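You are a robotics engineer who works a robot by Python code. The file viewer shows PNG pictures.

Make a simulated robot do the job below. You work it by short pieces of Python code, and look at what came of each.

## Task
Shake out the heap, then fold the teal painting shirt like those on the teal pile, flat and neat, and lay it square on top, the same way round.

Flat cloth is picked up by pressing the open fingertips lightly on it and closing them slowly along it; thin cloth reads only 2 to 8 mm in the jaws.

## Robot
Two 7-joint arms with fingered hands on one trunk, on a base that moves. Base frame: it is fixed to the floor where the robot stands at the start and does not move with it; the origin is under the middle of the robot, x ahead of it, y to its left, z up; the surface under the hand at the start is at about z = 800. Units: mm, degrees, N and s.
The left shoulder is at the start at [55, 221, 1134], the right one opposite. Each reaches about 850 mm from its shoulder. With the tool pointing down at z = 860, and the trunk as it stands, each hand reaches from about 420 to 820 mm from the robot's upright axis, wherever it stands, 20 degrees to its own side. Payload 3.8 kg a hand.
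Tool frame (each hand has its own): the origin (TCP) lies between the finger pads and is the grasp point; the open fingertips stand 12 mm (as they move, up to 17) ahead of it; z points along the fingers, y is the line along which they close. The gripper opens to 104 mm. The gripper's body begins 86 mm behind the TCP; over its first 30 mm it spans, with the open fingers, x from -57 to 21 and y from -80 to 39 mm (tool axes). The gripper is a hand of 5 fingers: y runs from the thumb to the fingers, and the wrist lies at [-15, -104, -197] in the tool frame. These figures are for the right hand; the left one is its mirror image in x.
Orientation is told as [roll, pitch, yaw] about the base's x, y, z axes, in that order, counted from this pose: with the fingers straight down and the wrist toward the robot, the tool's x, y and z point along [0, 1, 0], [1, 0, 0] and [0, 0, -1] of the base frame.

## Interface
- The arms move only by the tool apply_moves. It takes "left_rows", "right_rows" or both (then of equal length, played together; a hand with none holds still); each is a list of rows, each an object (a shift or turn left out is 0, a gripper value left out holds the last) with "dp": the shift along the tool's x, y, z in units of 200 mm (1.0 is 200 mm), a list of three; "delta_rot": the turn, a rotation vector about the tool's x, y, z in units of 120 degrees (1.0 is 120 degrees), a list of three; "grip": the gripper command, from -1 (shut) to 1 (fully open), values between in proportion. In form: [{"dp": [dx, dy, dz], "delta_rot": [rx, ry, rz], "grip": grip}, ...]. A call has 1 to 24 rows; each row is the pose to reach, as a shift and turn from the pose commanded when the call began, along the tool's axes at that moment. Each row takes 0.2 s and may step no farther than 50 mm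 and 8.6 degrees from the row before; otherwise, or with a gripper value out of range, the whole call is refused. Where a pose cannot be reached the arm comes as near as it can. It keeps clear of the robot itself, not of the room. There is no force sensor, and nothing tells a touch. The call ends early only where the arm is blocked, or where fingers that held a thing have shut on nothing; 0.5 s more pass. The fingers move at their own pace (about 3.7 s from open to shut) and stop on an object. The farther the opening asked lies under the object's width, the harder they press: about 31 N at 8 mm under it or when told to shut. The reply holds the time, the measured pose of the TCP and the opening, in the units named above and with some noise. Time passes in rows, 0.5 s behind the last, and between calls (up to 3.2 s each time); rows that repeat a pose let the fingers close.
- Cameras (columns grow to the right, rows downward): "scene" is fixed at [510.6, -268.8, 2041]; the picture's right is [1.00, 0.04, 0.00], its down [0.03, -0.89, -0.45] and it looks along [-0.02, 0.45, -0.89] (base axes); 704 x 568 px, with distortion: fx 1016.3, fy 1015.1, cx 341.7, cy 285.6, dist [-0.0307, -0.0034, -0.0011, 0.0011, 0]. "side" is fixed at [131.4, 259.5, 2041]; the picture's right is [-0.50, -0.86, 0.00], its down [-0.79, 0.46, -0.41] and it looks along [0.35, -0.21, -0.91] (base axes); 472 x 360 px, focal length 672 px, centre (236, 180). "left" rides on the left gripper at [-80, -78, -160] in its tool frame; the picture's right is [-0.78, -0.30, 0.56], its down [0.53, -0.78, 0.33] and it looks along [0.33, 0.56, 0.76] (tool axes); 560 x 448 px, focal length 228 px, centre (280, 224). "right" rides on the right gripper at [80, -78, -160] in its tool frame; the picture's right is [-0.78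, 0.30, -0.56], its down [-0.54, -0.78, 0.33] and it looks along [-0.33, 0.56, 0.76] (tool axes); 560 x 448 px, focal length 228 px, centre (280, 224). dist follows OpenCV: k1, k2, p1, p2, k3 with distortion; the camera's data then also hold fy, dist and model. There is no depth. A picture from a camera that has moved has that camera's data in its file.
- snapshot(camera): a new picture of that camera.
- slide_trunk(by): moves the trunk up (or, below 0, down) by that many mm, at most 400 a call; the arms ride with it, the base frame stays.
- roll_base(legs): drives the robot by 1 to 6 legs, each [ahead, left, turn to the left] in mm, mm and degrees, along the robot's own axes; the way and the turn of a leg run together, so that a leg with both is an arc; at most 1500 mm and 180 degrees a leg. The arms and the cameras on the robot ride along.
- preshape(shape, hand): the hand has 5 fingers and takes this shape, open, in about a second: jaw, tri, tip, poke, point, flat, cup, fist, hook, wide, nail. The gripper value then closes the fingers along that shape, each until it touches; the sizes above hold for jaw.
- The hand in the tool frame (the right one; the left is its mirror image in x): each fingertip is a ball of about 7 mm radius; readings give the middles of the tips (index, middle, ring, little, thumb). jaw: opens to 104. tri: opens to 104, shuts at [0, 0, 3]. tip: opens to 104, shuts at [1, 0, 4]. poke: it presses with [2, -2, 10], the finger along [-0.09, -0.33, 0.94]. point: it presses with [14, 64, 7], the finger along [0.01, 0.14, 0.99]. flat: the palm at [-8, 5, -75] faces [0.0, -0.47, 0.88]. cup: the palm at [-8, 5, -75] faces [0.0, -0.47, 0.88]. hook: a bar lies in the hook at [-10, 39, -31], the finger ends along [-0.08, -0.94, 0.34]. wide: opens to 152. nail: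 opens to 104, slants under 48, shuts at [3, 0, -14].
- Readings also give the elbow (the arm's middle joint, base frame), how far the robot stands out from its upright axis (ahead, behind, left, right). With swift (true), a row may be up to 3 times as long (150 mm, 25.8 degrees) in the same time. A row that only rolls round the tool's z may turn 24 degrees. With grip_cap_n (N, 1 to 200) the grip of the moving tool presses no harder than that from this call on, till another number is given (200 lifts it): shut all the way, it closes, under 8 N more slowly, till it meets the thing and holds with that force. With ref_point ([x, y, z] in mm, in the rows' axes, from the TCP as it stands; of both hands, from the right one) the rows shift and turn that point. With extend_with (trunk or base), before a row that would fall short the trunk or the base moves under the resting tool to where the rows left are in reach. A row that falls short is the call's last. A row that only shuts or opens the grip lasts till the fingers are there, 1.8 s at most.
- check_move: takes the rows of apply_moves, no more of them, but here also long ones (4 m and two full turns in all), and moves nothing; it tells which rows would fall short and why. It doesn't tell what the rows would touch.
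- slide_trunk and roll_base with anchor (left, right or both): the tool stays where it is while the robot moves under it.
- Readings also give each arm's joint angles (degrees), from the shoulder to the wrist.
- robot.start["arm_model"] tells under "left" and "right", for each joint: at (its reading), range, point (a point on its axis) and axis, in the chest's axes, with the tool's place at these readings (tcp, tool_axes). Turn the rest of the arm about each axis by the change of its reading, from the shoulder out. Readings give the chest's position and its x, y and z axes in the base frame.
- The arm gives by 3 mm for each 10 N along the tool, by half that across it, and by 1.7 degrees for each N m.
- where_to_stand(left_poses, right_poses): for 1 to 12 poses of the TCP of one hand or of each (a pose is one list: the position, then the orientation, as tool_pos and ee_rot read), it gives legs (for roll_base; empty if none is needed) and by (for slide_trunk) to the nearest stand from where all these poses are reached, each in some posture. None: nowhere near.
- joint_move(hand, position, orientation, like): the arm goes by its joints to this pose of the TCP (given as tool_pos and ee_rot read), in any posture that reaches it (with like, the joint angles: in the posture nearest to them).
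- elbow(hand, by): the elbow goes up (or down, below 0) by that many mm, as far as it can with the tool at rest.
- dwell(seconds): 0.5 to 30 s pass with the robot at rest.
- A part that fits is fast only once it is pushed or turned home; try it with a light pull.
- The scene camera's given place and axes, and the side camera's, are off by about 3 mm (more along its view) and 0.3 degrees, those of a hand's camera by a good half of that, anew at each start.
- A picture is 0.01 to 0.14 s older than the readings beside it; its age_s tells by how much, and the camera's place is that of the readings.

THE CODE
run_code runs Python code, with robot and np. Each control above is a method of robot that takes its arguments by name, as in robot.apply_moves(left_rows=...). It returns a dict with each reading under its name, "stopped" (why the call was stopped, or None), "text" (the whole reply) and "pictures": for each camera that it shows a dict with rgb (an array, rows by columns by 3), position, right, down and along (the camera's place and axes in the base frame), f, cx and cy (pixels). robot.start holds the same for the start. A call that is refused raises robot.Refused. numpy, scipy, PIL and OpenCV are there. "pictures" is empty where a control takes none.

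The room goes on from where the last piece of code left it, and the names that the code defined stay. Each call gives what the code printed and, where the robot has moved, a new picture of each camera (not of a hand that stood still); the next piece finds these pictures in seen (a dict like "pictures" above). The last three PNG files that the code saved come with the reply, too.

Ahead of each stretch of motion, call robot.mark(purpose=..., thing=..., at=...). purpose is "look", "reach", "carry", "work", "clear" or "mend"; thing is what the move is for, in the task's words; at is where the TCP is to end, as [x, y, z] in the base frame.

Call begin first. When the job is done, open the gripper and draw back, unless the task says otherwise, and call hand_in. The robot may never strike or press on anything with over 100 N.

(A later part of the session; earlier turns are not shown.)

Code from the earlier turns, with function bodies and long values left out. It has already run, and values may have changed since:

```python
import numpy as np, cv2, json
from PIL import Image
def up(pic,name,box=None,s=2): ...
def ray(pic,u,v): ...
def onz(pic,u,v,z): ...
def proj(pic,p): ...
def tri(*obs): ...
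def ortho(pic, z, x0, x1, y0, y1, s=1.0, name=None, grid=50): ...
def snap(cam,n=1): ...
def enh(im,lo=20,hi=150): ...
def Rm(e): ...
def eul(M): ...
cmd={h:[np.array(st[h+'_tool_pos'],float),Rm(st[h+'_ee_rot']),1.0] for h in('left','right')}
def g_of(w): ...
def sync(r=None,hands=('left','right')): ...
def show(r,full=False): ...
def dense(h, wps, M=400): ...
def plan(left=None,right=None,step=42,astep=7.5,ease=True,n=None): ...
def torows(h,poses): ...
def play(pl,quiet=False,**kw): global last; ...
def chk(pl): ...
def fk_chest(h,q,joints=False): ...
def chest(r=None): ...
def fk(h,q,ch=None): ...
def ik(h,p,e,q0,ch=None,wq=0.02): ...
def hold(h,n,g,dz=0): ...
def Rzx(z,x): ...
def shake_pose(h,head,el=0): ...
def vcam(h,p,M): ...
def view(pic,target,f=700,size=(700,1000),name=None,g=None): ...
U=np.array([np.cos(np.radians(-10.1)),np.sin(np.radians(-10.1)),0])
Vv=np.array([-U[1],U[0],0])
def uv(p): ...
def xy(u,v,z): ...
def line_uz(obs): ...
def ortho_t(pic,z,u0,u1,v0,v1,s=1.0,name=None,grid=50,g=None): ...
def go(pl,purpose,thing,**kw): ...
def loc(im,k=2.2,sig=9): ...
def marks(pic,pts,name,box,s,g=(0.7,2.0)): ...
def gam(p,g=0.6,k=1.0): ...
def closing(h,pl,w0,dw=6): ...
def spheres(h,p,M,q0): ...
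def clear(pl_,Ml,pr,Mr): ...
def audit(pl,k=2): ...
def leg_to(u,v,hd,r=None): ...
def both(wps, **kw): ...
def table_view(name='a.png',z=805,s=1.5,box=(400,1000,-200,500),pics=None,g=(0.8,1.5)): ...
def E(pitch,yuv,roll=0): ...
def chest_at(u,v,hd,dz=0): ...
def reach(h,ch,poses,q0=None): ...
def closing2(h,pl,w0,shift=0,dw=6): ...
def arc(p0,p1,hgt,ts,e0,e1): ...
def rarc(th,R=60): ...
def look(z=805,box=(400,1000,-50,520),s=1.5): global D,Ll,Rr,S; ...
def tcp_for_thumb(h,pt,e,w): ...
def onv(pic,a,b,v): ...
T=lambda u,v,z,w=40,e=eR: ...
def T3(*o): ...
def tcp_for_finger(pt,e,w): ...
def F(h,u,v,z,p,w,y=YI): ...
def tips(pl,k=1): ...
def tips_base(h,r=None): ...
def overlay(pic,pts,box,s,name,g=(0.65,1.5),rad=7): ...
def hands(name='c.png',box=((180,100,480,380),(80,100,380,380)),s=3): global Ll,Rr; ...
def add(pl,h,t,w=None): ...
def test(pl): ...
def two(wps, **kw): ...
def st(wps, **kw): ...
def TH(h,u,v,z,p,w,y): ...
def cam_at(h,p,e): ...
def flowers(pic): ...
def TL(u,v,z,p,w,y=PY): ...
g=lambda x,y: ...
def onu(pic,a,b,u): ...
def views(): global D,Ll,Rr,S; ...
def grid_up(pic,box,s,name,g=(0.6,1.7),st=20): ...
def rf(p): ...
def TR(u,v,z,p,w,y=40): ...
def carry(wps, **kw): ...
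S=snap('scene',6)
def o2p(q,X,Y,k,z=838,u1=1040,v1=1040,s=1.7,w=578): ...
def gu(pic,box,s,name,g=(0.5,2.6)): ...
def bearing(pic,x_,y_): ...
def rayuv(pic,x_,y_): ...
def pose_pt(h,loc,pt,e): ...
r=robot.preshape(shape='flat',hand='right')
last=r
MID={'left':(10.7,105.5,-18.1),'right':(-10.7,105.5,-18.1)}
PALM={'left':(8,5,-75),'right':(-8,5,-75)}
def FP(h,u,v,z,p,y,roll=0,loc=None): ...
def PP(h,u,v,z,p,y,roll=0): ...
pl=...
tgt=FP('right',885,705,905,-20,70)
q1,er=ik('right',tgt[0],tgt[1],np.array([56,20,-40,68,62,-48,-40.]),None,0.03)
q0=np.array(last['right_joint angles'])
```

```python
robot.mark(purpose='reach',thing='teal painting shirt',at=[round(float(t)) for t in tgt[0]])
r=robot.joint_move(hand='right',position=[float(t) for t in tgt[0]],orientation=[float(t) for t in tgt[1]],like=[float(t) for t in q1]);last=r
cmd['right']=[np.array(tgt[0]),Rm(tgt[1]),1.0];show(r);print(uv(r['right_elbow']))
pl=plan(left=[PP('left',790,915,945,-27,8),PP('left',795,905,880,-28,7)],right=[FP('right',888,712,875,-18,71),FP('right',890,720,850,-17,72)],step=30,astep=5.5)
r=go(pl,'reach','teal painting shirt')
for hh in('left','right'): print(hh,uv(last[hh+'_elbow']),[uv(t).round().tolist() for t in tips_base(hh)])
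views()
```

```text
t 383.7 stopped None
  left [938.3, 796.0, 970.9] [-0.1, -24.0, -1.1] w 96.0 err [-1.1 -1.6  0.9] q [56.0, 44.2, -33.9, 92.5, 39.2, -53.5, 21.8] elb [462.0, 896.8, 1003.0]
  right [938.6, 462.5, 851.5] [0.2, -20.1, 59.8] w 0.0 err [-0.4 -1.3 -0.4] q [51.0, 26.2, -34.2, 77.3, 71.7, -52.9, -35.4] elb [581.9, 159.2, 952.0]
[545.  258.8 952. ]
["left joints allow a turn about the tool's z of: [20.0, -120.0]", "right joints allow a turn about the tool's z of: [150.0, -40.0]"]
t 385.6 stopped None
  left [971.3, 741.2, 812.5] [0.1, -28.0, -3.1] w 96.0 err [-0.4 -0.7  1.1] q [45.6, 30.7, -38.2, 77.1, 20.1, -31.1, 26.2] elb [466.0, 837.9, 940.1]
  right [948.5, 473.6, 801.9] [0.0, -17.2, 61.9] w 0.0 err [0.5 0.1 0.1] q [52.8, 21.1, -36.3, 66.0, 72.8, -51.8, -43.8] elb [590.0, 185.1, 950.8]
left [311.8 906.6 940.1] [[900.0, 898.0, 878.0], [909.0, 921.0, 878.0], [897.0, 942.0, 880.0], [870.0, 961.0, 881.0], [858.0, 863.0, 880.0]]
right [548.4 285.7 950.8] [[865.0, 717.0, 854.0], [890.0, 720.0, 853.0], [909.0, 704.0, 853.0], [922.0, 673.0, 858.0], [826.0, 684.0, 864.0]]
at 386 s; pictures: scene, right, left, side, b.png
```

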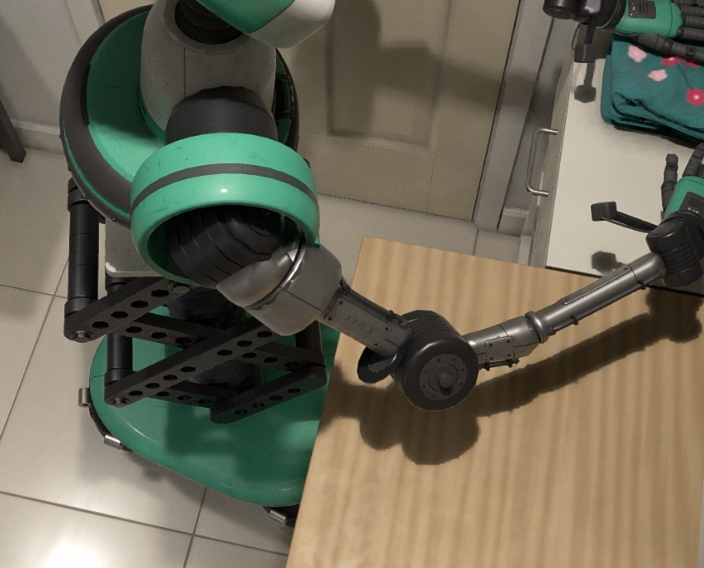

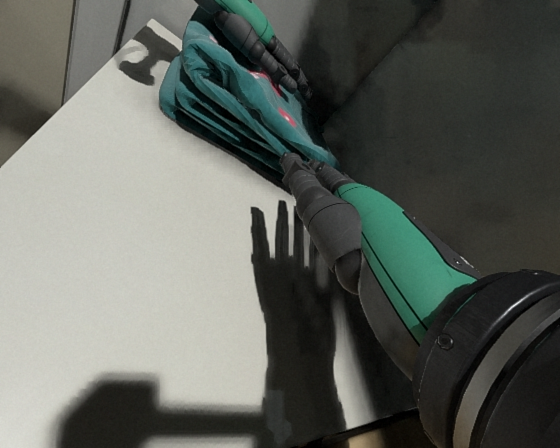

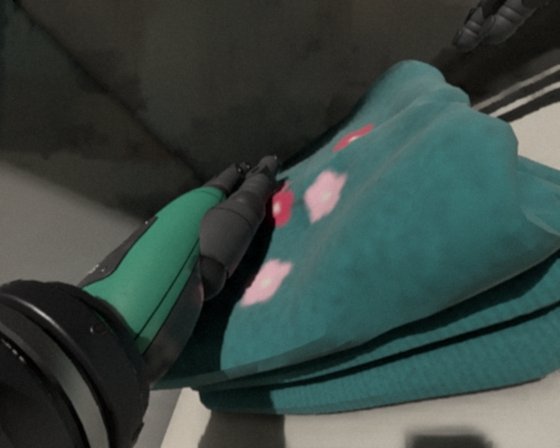

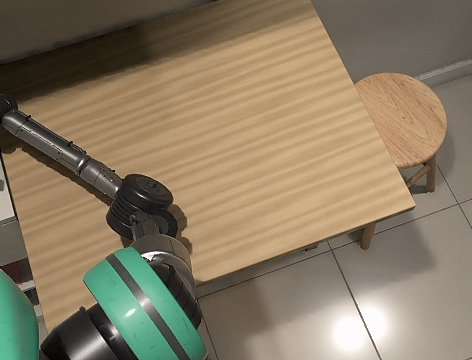

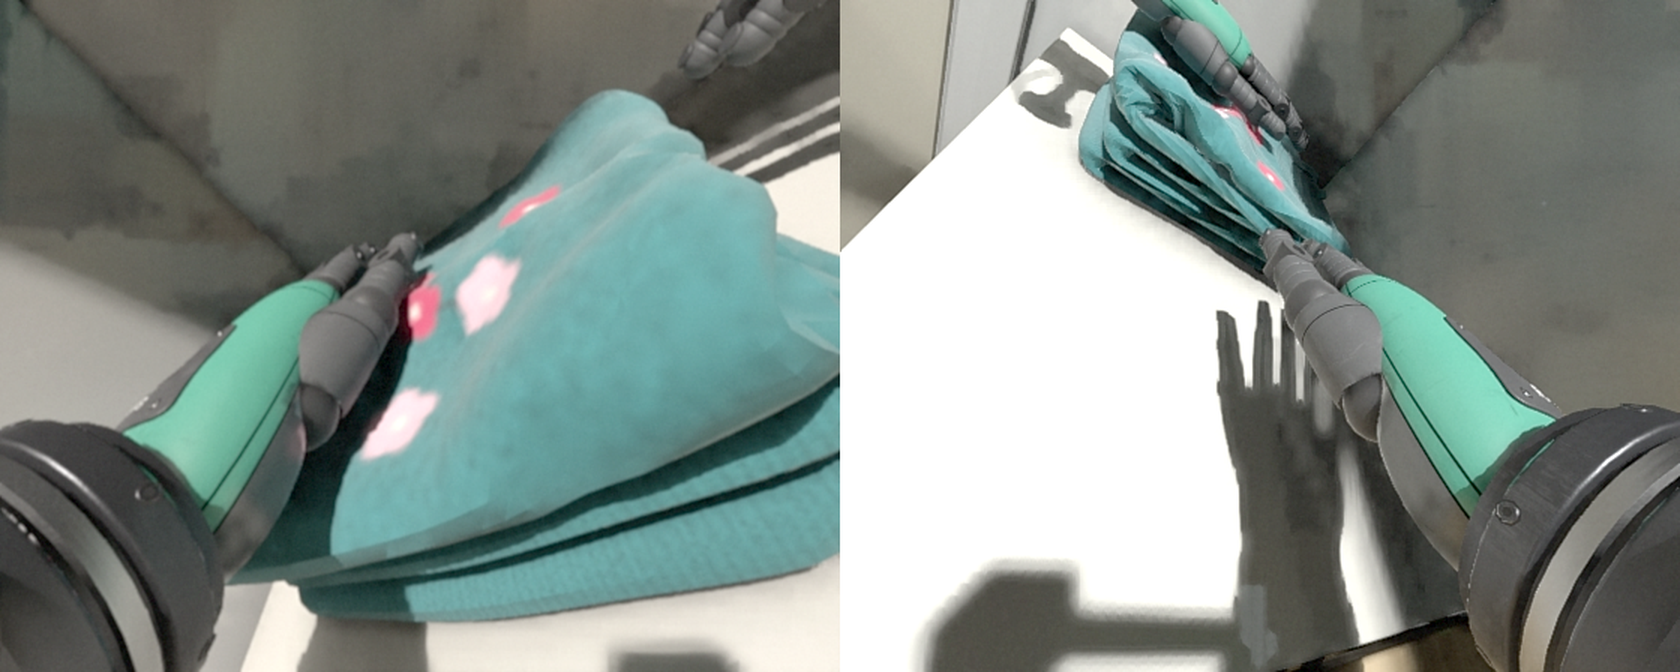

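```python
Rr=snap('right',10);Ll=snap('left',6)
gu(Rr,(150,0,360,210),6,'a.png',(0.5,2.4))
def ortho_side(pic,v,u0,u1,z0,z1,s,g=(0.5,2.4)):
    uu,zz=np.meshgrid(np.arange(u0,u1,1/s),np.arange(z1,z0,-1/s))
    Pp=uu[...,None]*U+v*Vv+zz[...,None]*np.array([0,0,1.])
    d=Pp-np.array(pic['position']);a=d@np.array(pic['along'])
    X=pic['cx']+pic['f']*(d@np.array(pic['right']))/a;Y=pic['cy']+pic['f']*(d@np.array(pic['down']))/a
    im=Image.fromarray(cv2.remap(gam(pic,*g),X.astype(np.float32),Y.astype(np.float32),cv2.INTER_CUBIC))
    from PIL import ImageDraw
    dr=ImageDraw.Draw(im)
    for u_ in range(int(u0)//20*20+20,int(u1),20): dr.line([((u_-u0)*s,0),((u_-u0)*s,10)],fill='yellow');dr.text(((u_-u0)*s,12),str(u_),fill='yellow')
    for z_ in range(int(z0)//10*10+10,int(z1),10): dr.line([(0,(z1-z_)*s),(10,(z1-z_)*s)],fill='yellow');dr.text((12,(z1-z_)*s-4),str(z_),fill='yellow')
    return np.array(im)
Image.fromarray(np.vstack([ortho_side(Rr,765,710,1000,785,905,5),ortho_side(Rr,745,710,1000,785,905,5)])).save('c.png')
print(uv(Rr['position']),uv(Ll['position']))
```

```text
[737.6 541.  932.2] [693.9 803.1 918.5]
at 386 s; pictures: a.png, c.png
```

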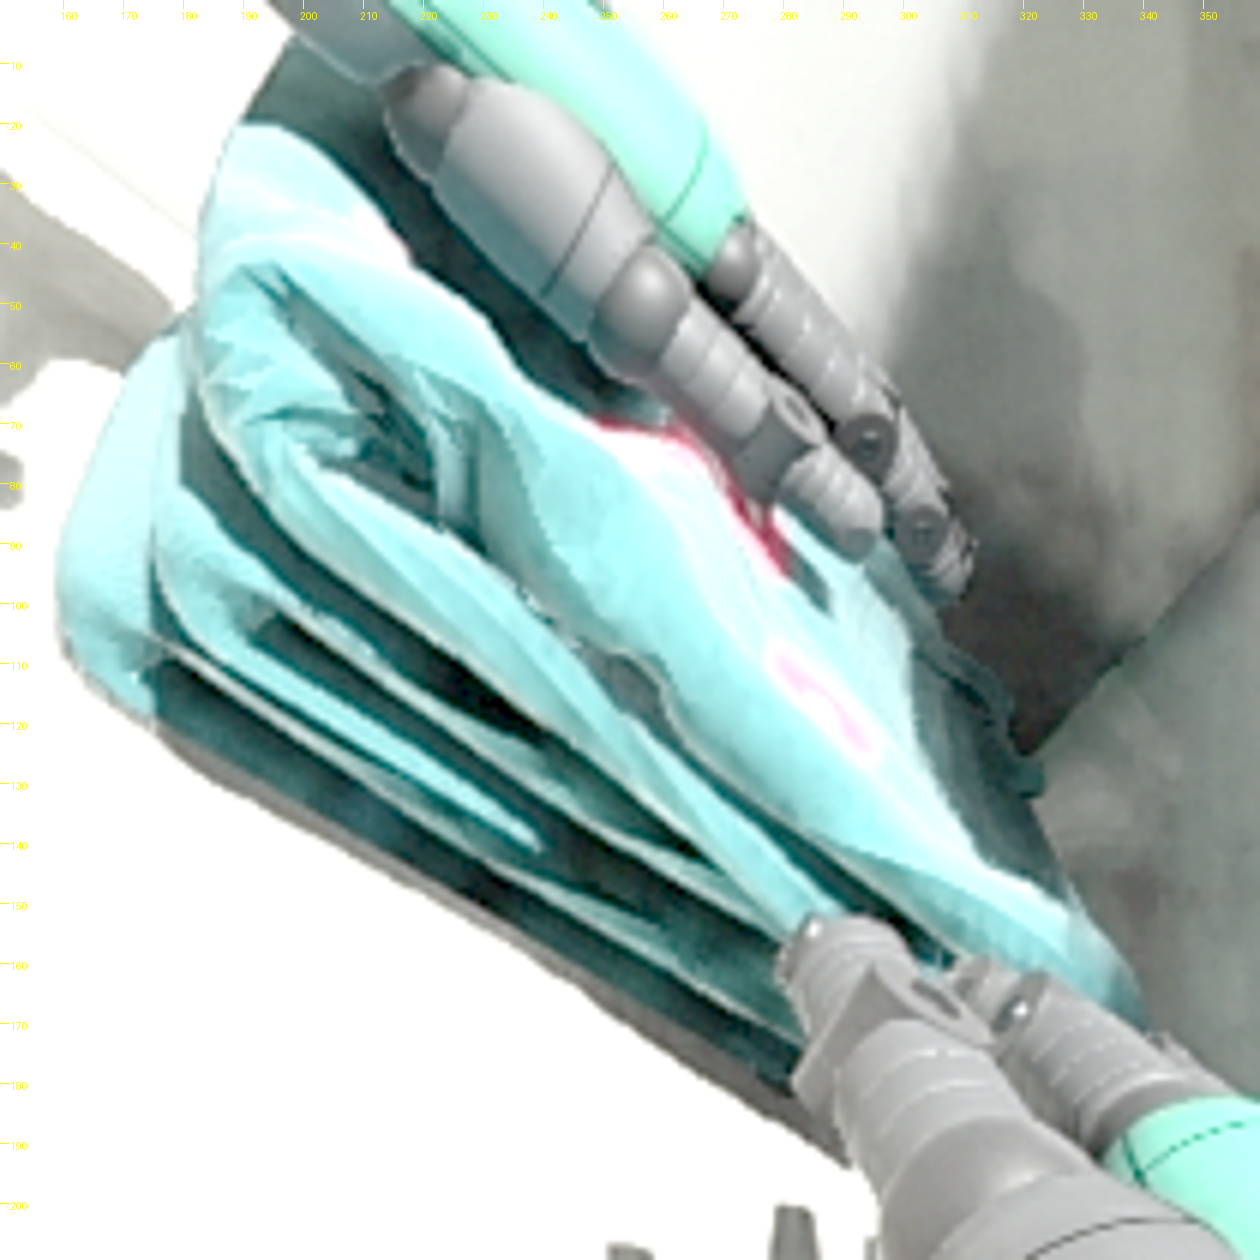

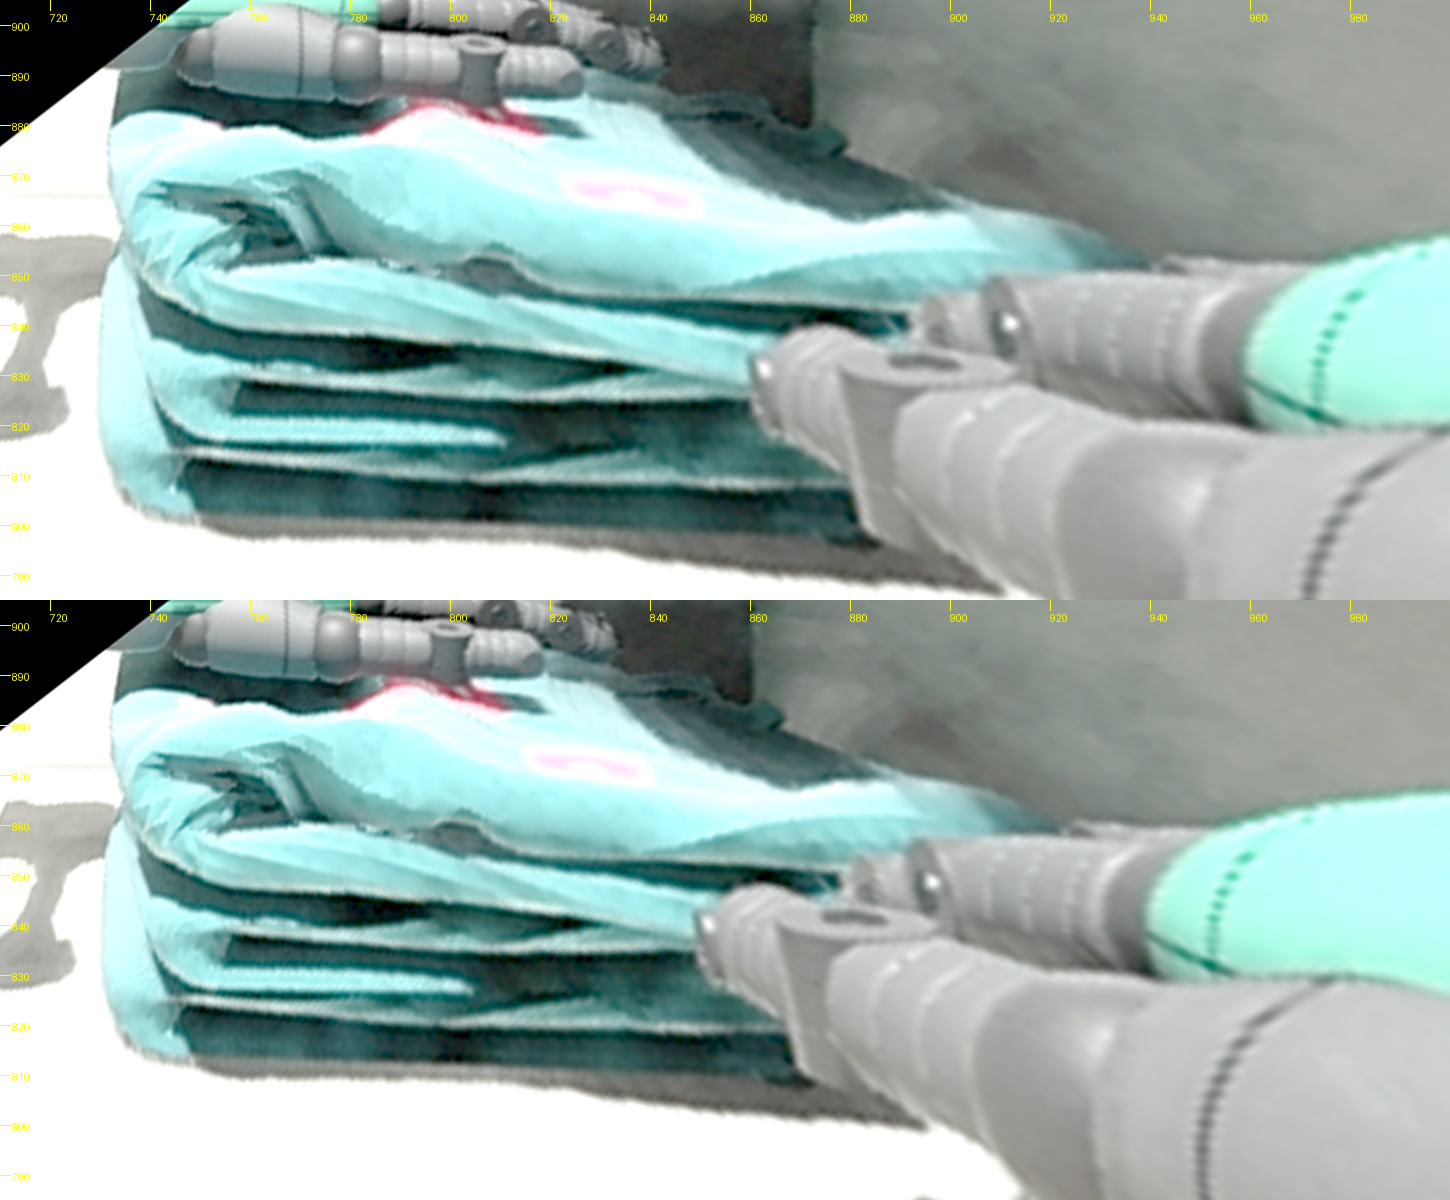

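```python
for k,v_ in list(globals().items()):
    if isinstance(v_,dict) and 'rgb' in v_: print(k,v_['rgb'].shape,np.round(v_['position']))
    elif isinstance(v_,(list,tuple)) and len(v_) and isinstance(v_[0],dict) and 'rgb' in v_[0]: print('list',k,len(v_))
import os,glob
print(sorted([(os.path.basename(f_),int(os.path.getmtime(f_))) for f_ in glob.glob('*.png')],key=lambda t:t[1]))
```

```text
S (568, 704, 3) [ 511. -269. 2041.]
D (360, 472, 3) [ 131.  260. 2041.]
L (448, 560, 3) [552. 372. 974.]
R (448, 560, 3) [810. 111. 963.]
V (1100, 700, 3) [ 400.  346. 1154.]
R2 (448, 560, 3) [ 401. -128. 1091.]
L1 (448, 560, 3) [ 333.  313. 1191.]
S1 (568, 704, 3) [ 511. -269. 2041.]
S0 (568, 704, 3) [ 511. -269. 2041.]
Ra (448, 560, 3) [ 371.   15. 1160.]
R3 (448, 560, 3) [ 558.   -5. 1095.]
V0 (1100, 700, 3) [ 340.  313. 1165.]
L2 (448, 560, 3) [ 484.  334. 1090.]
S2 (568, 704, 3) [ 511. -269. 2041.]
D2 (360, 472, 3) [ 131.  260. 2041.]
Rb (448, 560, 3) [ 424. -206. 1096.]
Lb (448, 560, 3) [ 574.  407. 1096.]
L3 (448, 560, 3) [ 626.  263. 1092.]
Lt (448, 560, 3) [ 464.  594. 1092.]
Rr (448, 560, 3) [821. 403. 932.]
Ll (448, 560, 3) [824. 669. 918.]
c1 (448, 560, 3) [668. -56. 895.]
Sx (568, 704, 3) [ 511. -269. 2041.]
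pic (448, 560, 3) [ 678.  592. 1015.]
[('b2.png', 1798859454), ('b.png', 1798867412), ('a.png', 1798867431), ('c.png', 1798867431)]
at 386 s; pictures: none, as the robot has not moved
```

```python
Rr_a,Ll_a=Rr,Ll
MID['right']=tuple(last['right_fingertips'][1]);print(MID)
pl=plan(left=[PP('left',797,903,872,-28,7),PP('left',797,903,868,-28,7),PP('left',797,903,868,-28,7)],
        right=[FP('right',897,728,847,-22,76),FP('right',899,750,846.5,-23,76),FP('right',902,782,847,-23,76)],step=9,astep=2.5)
print(len(pl['left']))
r=go(pl,'work','teal painting shirt')
for hh in('left','right'): print(hh,uv(last[hh+'_elbow']),[uv(t).round().tolist() for t in tips_base(hh)])
views()
Image.fromarray(np.hstack([gu(Rr,(170,20,380,230),4,None,(0.5,2.2)),gu(Ll,(330,10,540,220),4,None,(0.5,2.2))])).save('a.png')
gu(S,(600,20,704,170),7,'c.png',(0.7,1.5))
```

```text
{'left': (10.7, 105.5, -18.1), 'right': (-10.6, 106.2, -20.2)}
10
["left joints allow a turn about the tool's z of: [20.0, -120.0]", "right joints allow a turn about the tool's z of: [130.0, -10.0]"]
t 388.1 stopped None
  left [972.7, 738.9, 800.4] [0.1, -28.0, -3.1] w 96.0 err [-0.6 -0.7  1. ] q [45.3, 29.5, -38.3, 75.1, 19.0, -29.5, 26.3] elb [467.1, 833.0, 936.9]
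  right [978.6, 533.9, 786.2] [-0.2, -22.9, 66.0] w 0.0 err [-0.2 -0.1 -0.7] q [60.7, 7.0, -33.0, 40.5, 81.6, -48.5, -65.7] elb [614.8, 258.1, 974.1]
left [313.8 902.  936.9] [[902.0, 896.0, 866.0], [911.0, 919.0, 866.0], [899.0, 940.0, 868.0], [872.0, 959.0, 869.0], [860.0, 861.0, 868.0]]
right [560.  361.9 974.1] [[877.0, 777.0, 846.0], [902.0, 782.0, 846.0], [922.0, 767.0, 846.0], [936.0, 737.0, 848.0], [840.0, 740.0, 852.0]]
at 388 s; pictures: scene, right, left, side, b.png, a.png, c.png
```

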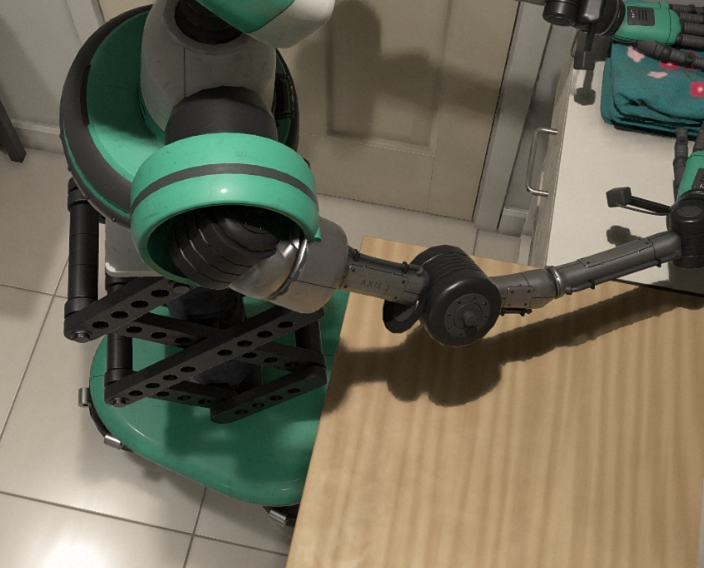

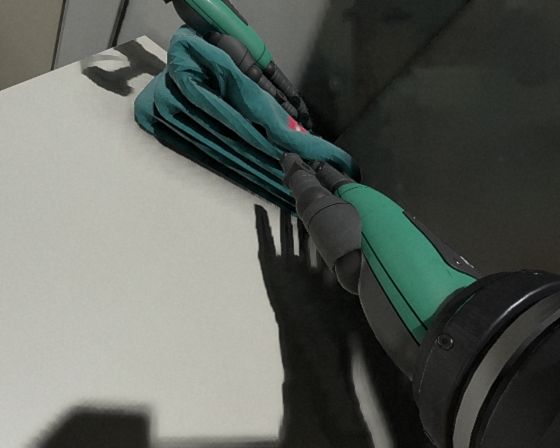

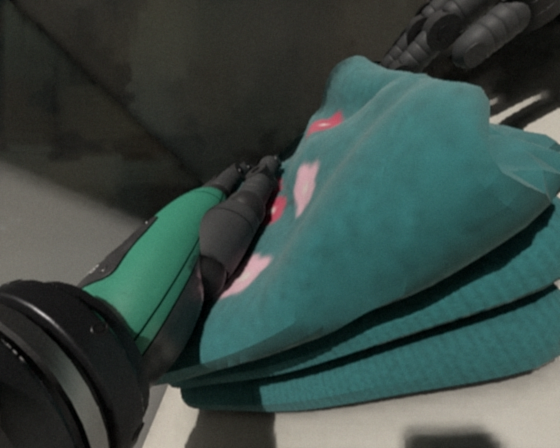

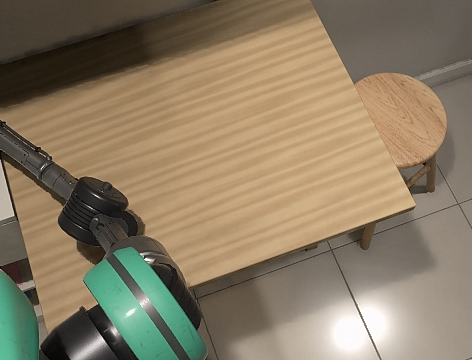

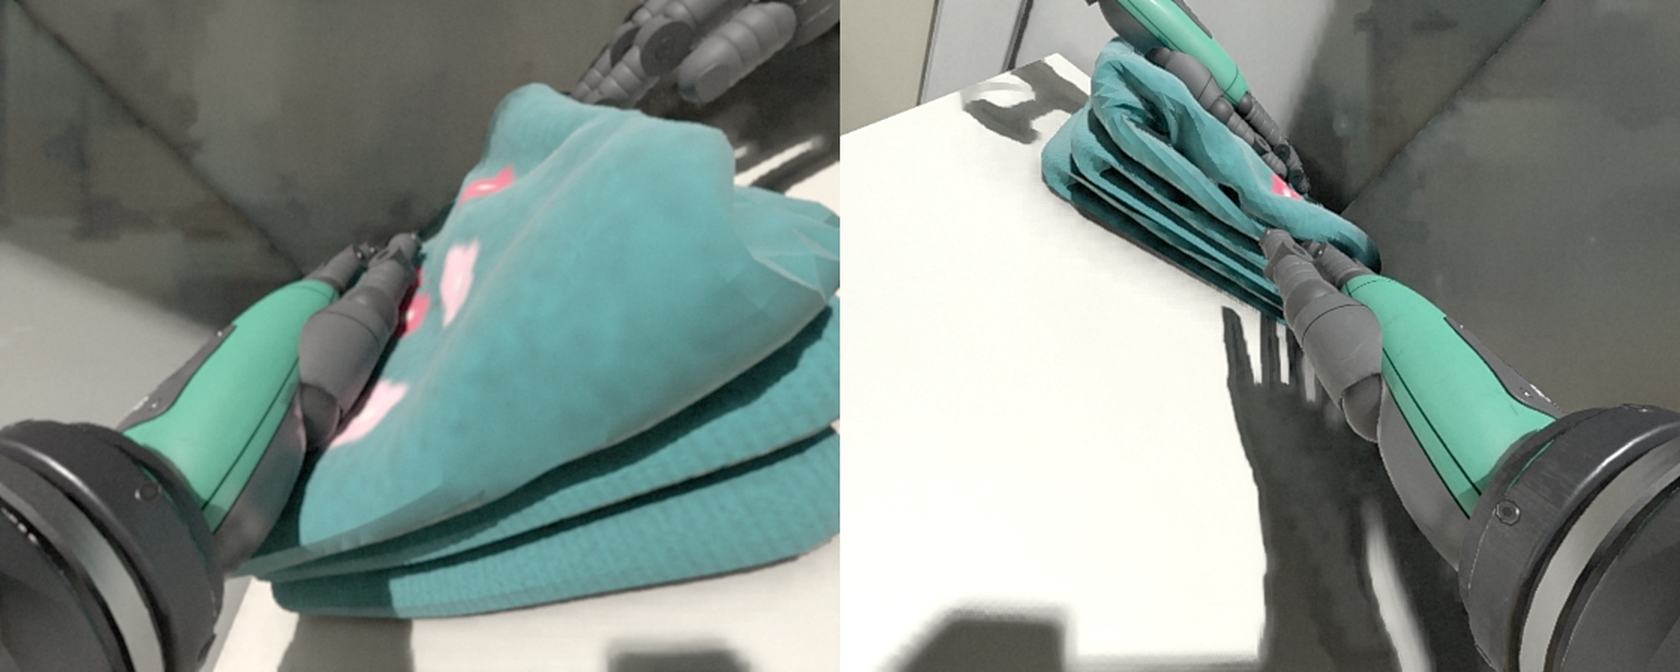

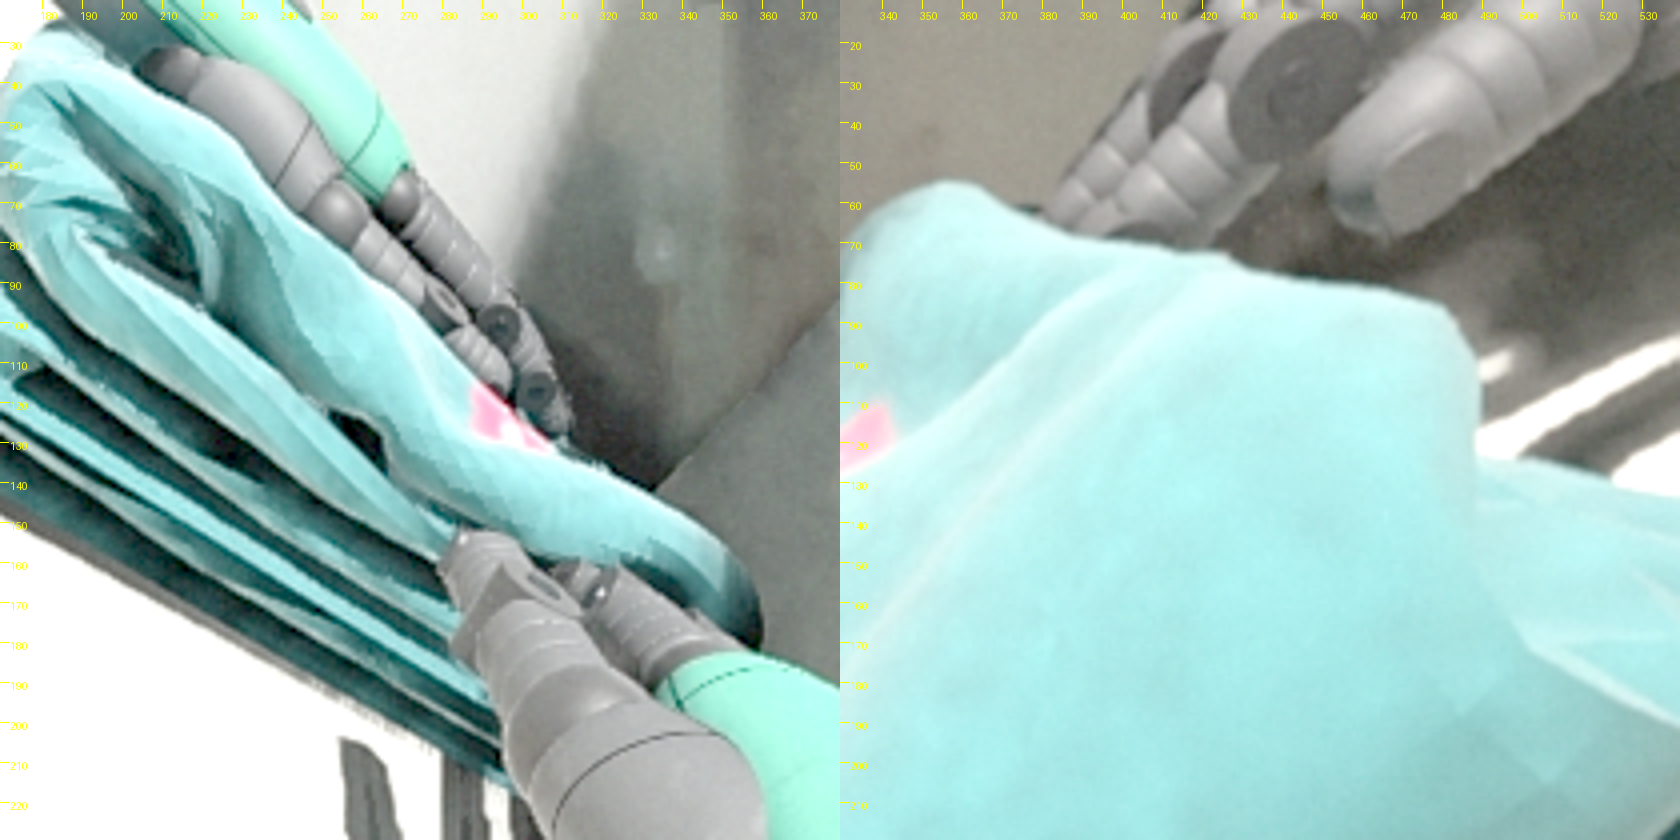

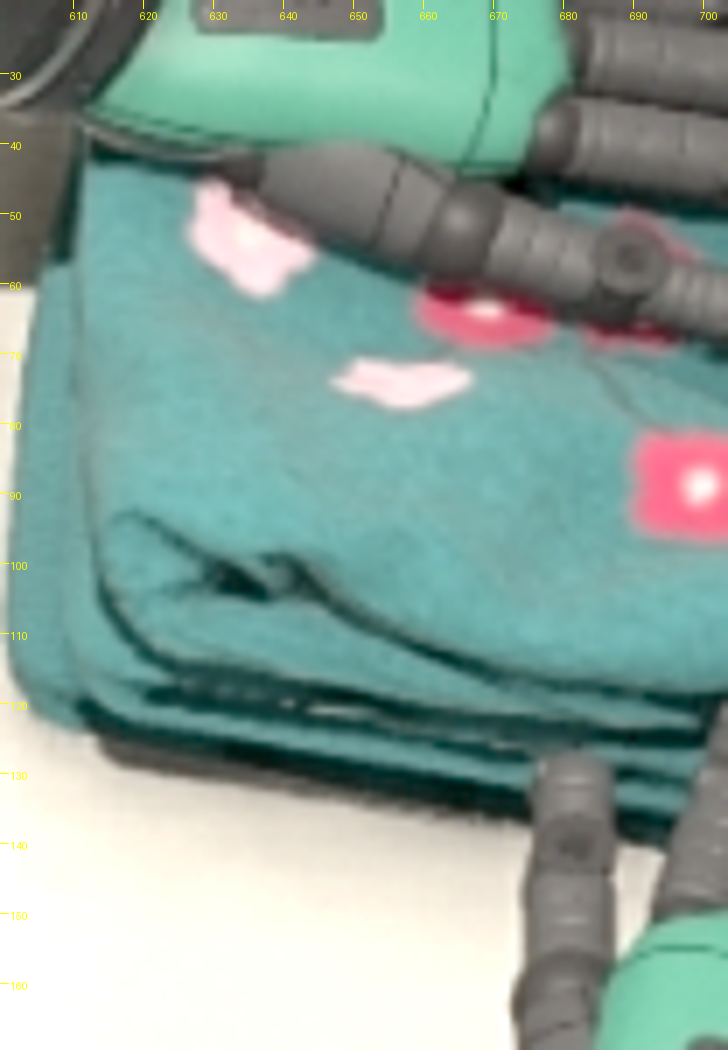

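```python
for nm,pts,zs in (('lower',[(625,115),(660,121),(680,123.5),(698,124.5)],(838,845)),('upper',[(643,100),(660,112),(680,117),(698,118)],(855,865)),('pile',[(625,118),(660,124),(695,131)],(835,))):
    for z in zs: print(nm,z,[uv(onz(S,a_,b_,z)).round()[:2].tolist() for a_,b_ in pts])
print('D',T3((S,699.5,88.8),(Ll,327,124)),T3((S,699.5,88.8),(Rr,297,126)))
print('left cam rim',[[uv(onu(Ll,a_,b_,uu)).round().tolist() for a_,b_ in [(337,64),(357,55),(385,68)]] for uu in (890,920)])
Rr=snap('right',8)
Image.fromarray(np.vstack([ortho_side(Rr,765,710,1000,785,905,5)])).save('c.png')
gu(Rr,(260,110,380,220),9,'a.png',(0.45,3))
```

```text
lower 838 [[766.0, 776.0], [816.0, 776.0], [845.0, 778.0], [871.0, 782.0]]
lower 845 [[764.0, 771.0], [815.0, 771.0], [843.0, 773.0], [869.0, 776.0]]
upper 855 [[786.0, 795.0], [812.0, 779.0], [840.0, 776.0], [866.0, 780.0]]
upper 865 [[784.0, 787.0], [809.0, 771.0], [838.0, 768.0], [863.0, 772.0]]
pile 835 [[767.0, 773.0], [817.0, 773.0], [868.0, 772.0]]
D (array([859.9, 814.9, 870.3]), [3.8, 3.8]) (array([862.9, 829.6, 859.7]), [1.1, 1.1])
left cam rim [[[738.0, 932.0, 889.0], [740.0, 919.0, 885.0], [742.0, 908.0, 867.0]], [[768.0, 935.0, 887.0], [770.0, 920.0, 882.0], [773.0, 908.0, 861.0]]]
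at 388 s; pictures: c.png, a.png
```

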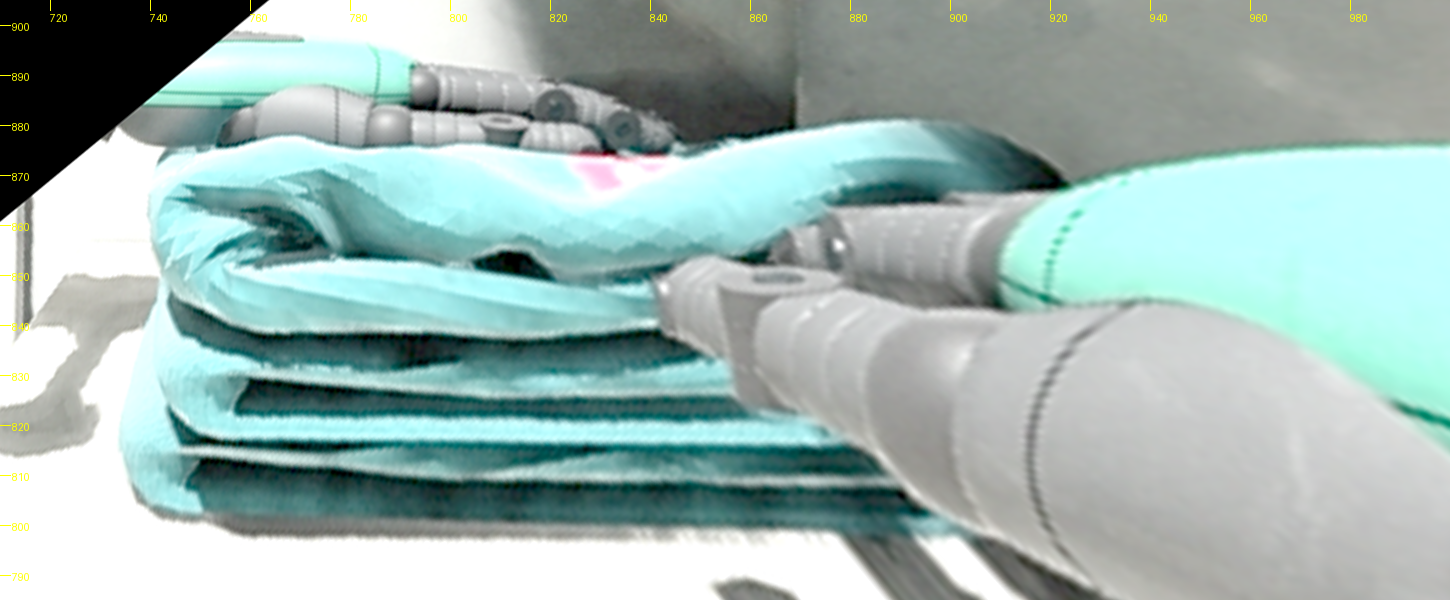

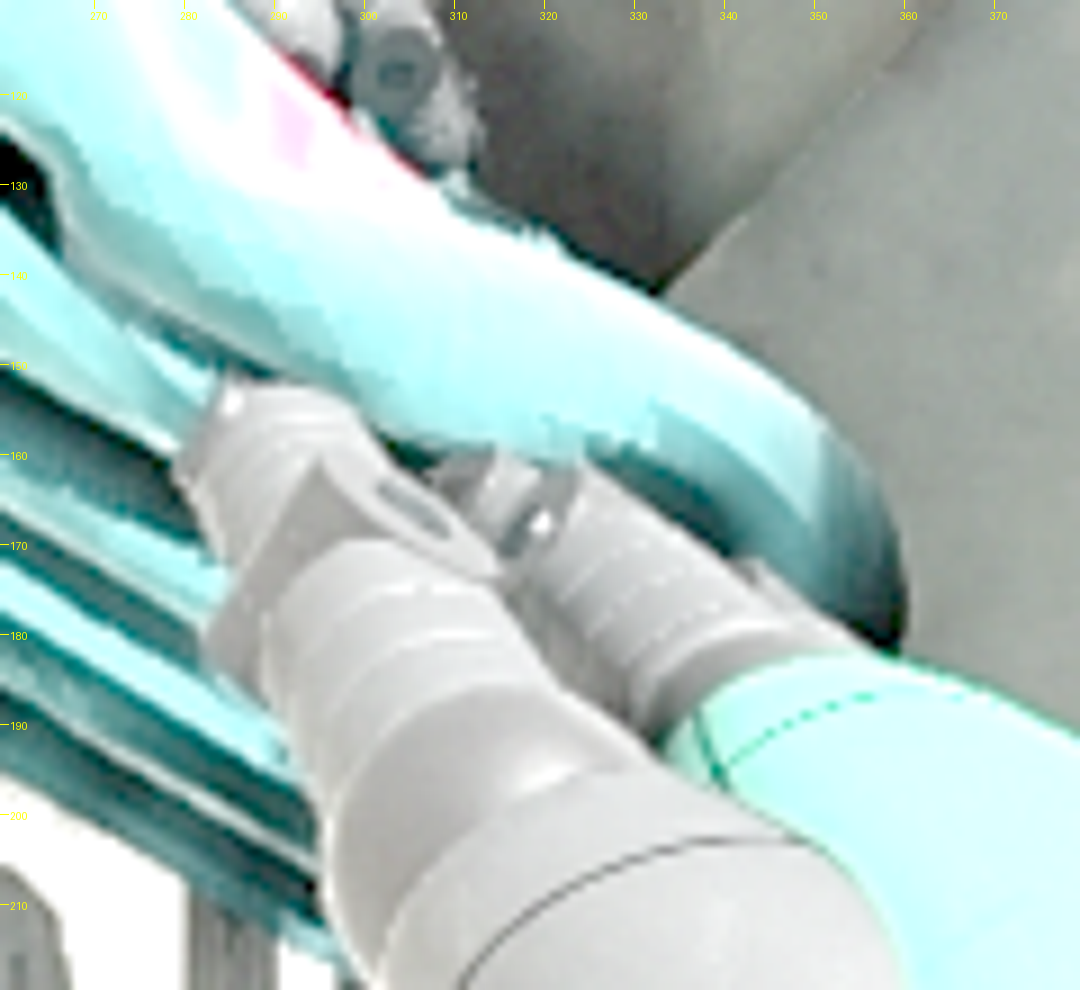

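```python
pl=plan(left=[FP('left',911,912,886,-27,4),FP('left',914,845,892,-25,-15),FP('left',915,826,876,-24,-20),FP('left',915,824,857,-24,-20)],step=14,astep=4)
print(len(pl['left']),test(pl))
q=np.array(last['left_joint angles'])
for P_,M_,_ in pl['left'][::3]:
    q,er=ik('left',P_,M_,q,None,0.03);J=fk('left',q)[2];print(q.round(),er,'elb',uv(J[3]).round(),'wr',uv(J[5]).round())
r=go(pl,'work','teal painting shirt')
for hh in('left','right'): print(hh,uv(last[hh+'_elbow']),[uv(t).round().tolist() for t in tips_base(hh)])
views()
Image.fromarray(np.hstack([gu(Rr,(170,20,380,230),4,None,(0.5,2.2)),gu(Ll,(230,20,440,230),4,None,(0.5,2.2))])).save('a.png')
gu(S,(600,0,704,170),7,'c.png',(0.7,1.5))
```

```text
11 every row is in reach
[ 46.  30. -39.  76.  21. -30.  25.] 0.0 elb [314. 906. 941.] wr [643. 893. 932.]
[ 52.  35. -45.  76.  42. -29.  11.] 0.0 elb [316. 928. 966.] wr [645. 908. 958.]
[ 55.  35. -46.  73.  65. -30. -14.] 0.0 elb [326. 928. 974.] wr [656. 917. 965.]
[ 54.  30. -45.  66.  78. -33. -34.] 0.0 elb [339. 912. 966.] wr [668. 919. 941.]
["left joints allow a turn about the tool's z of: [40.0, 0.0]"]
t 390.5 stopped None
  left [962.7, 685.7, 799.7] [0.2, -24.1, -30.3] w 96.0 err [-0.2 -0.5  2.1] q [58.5, 33.2, -54.5, 65.3, 84.7, -27.7, -33.2] elb [498.1, 849.0, 982.1]
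  right [978.6, 533.6, 786.4] [-0.3, -22.9, 66.0] w 0.0 err [-0.2 -0.4 -0.5] q [60.8, 7.0, -33.0, 40.5, 81.6, -48.5, -65.8] elb [615.1, 258.0, 974.9]
left [341.5 923.2 982.1] [[897.0, 806.0, 863.0], [915.0, 824.0, 862.0], [914.0, 847.0, 862.0], [898.0, 877.0, 865.0], [844.0, 794.0, 866.0]]
right [560.3 361.9 974.9] [[877.0, 776.0, 846.0], [901.0, 782.0, 845.0], [922.0, 767.0, 846.0], [936.0, 737.0, 849.0], [840.0, 740.0, 852.0]]
at 391 s; pictures: scene, left, side, b.png, a.png, c.png
```

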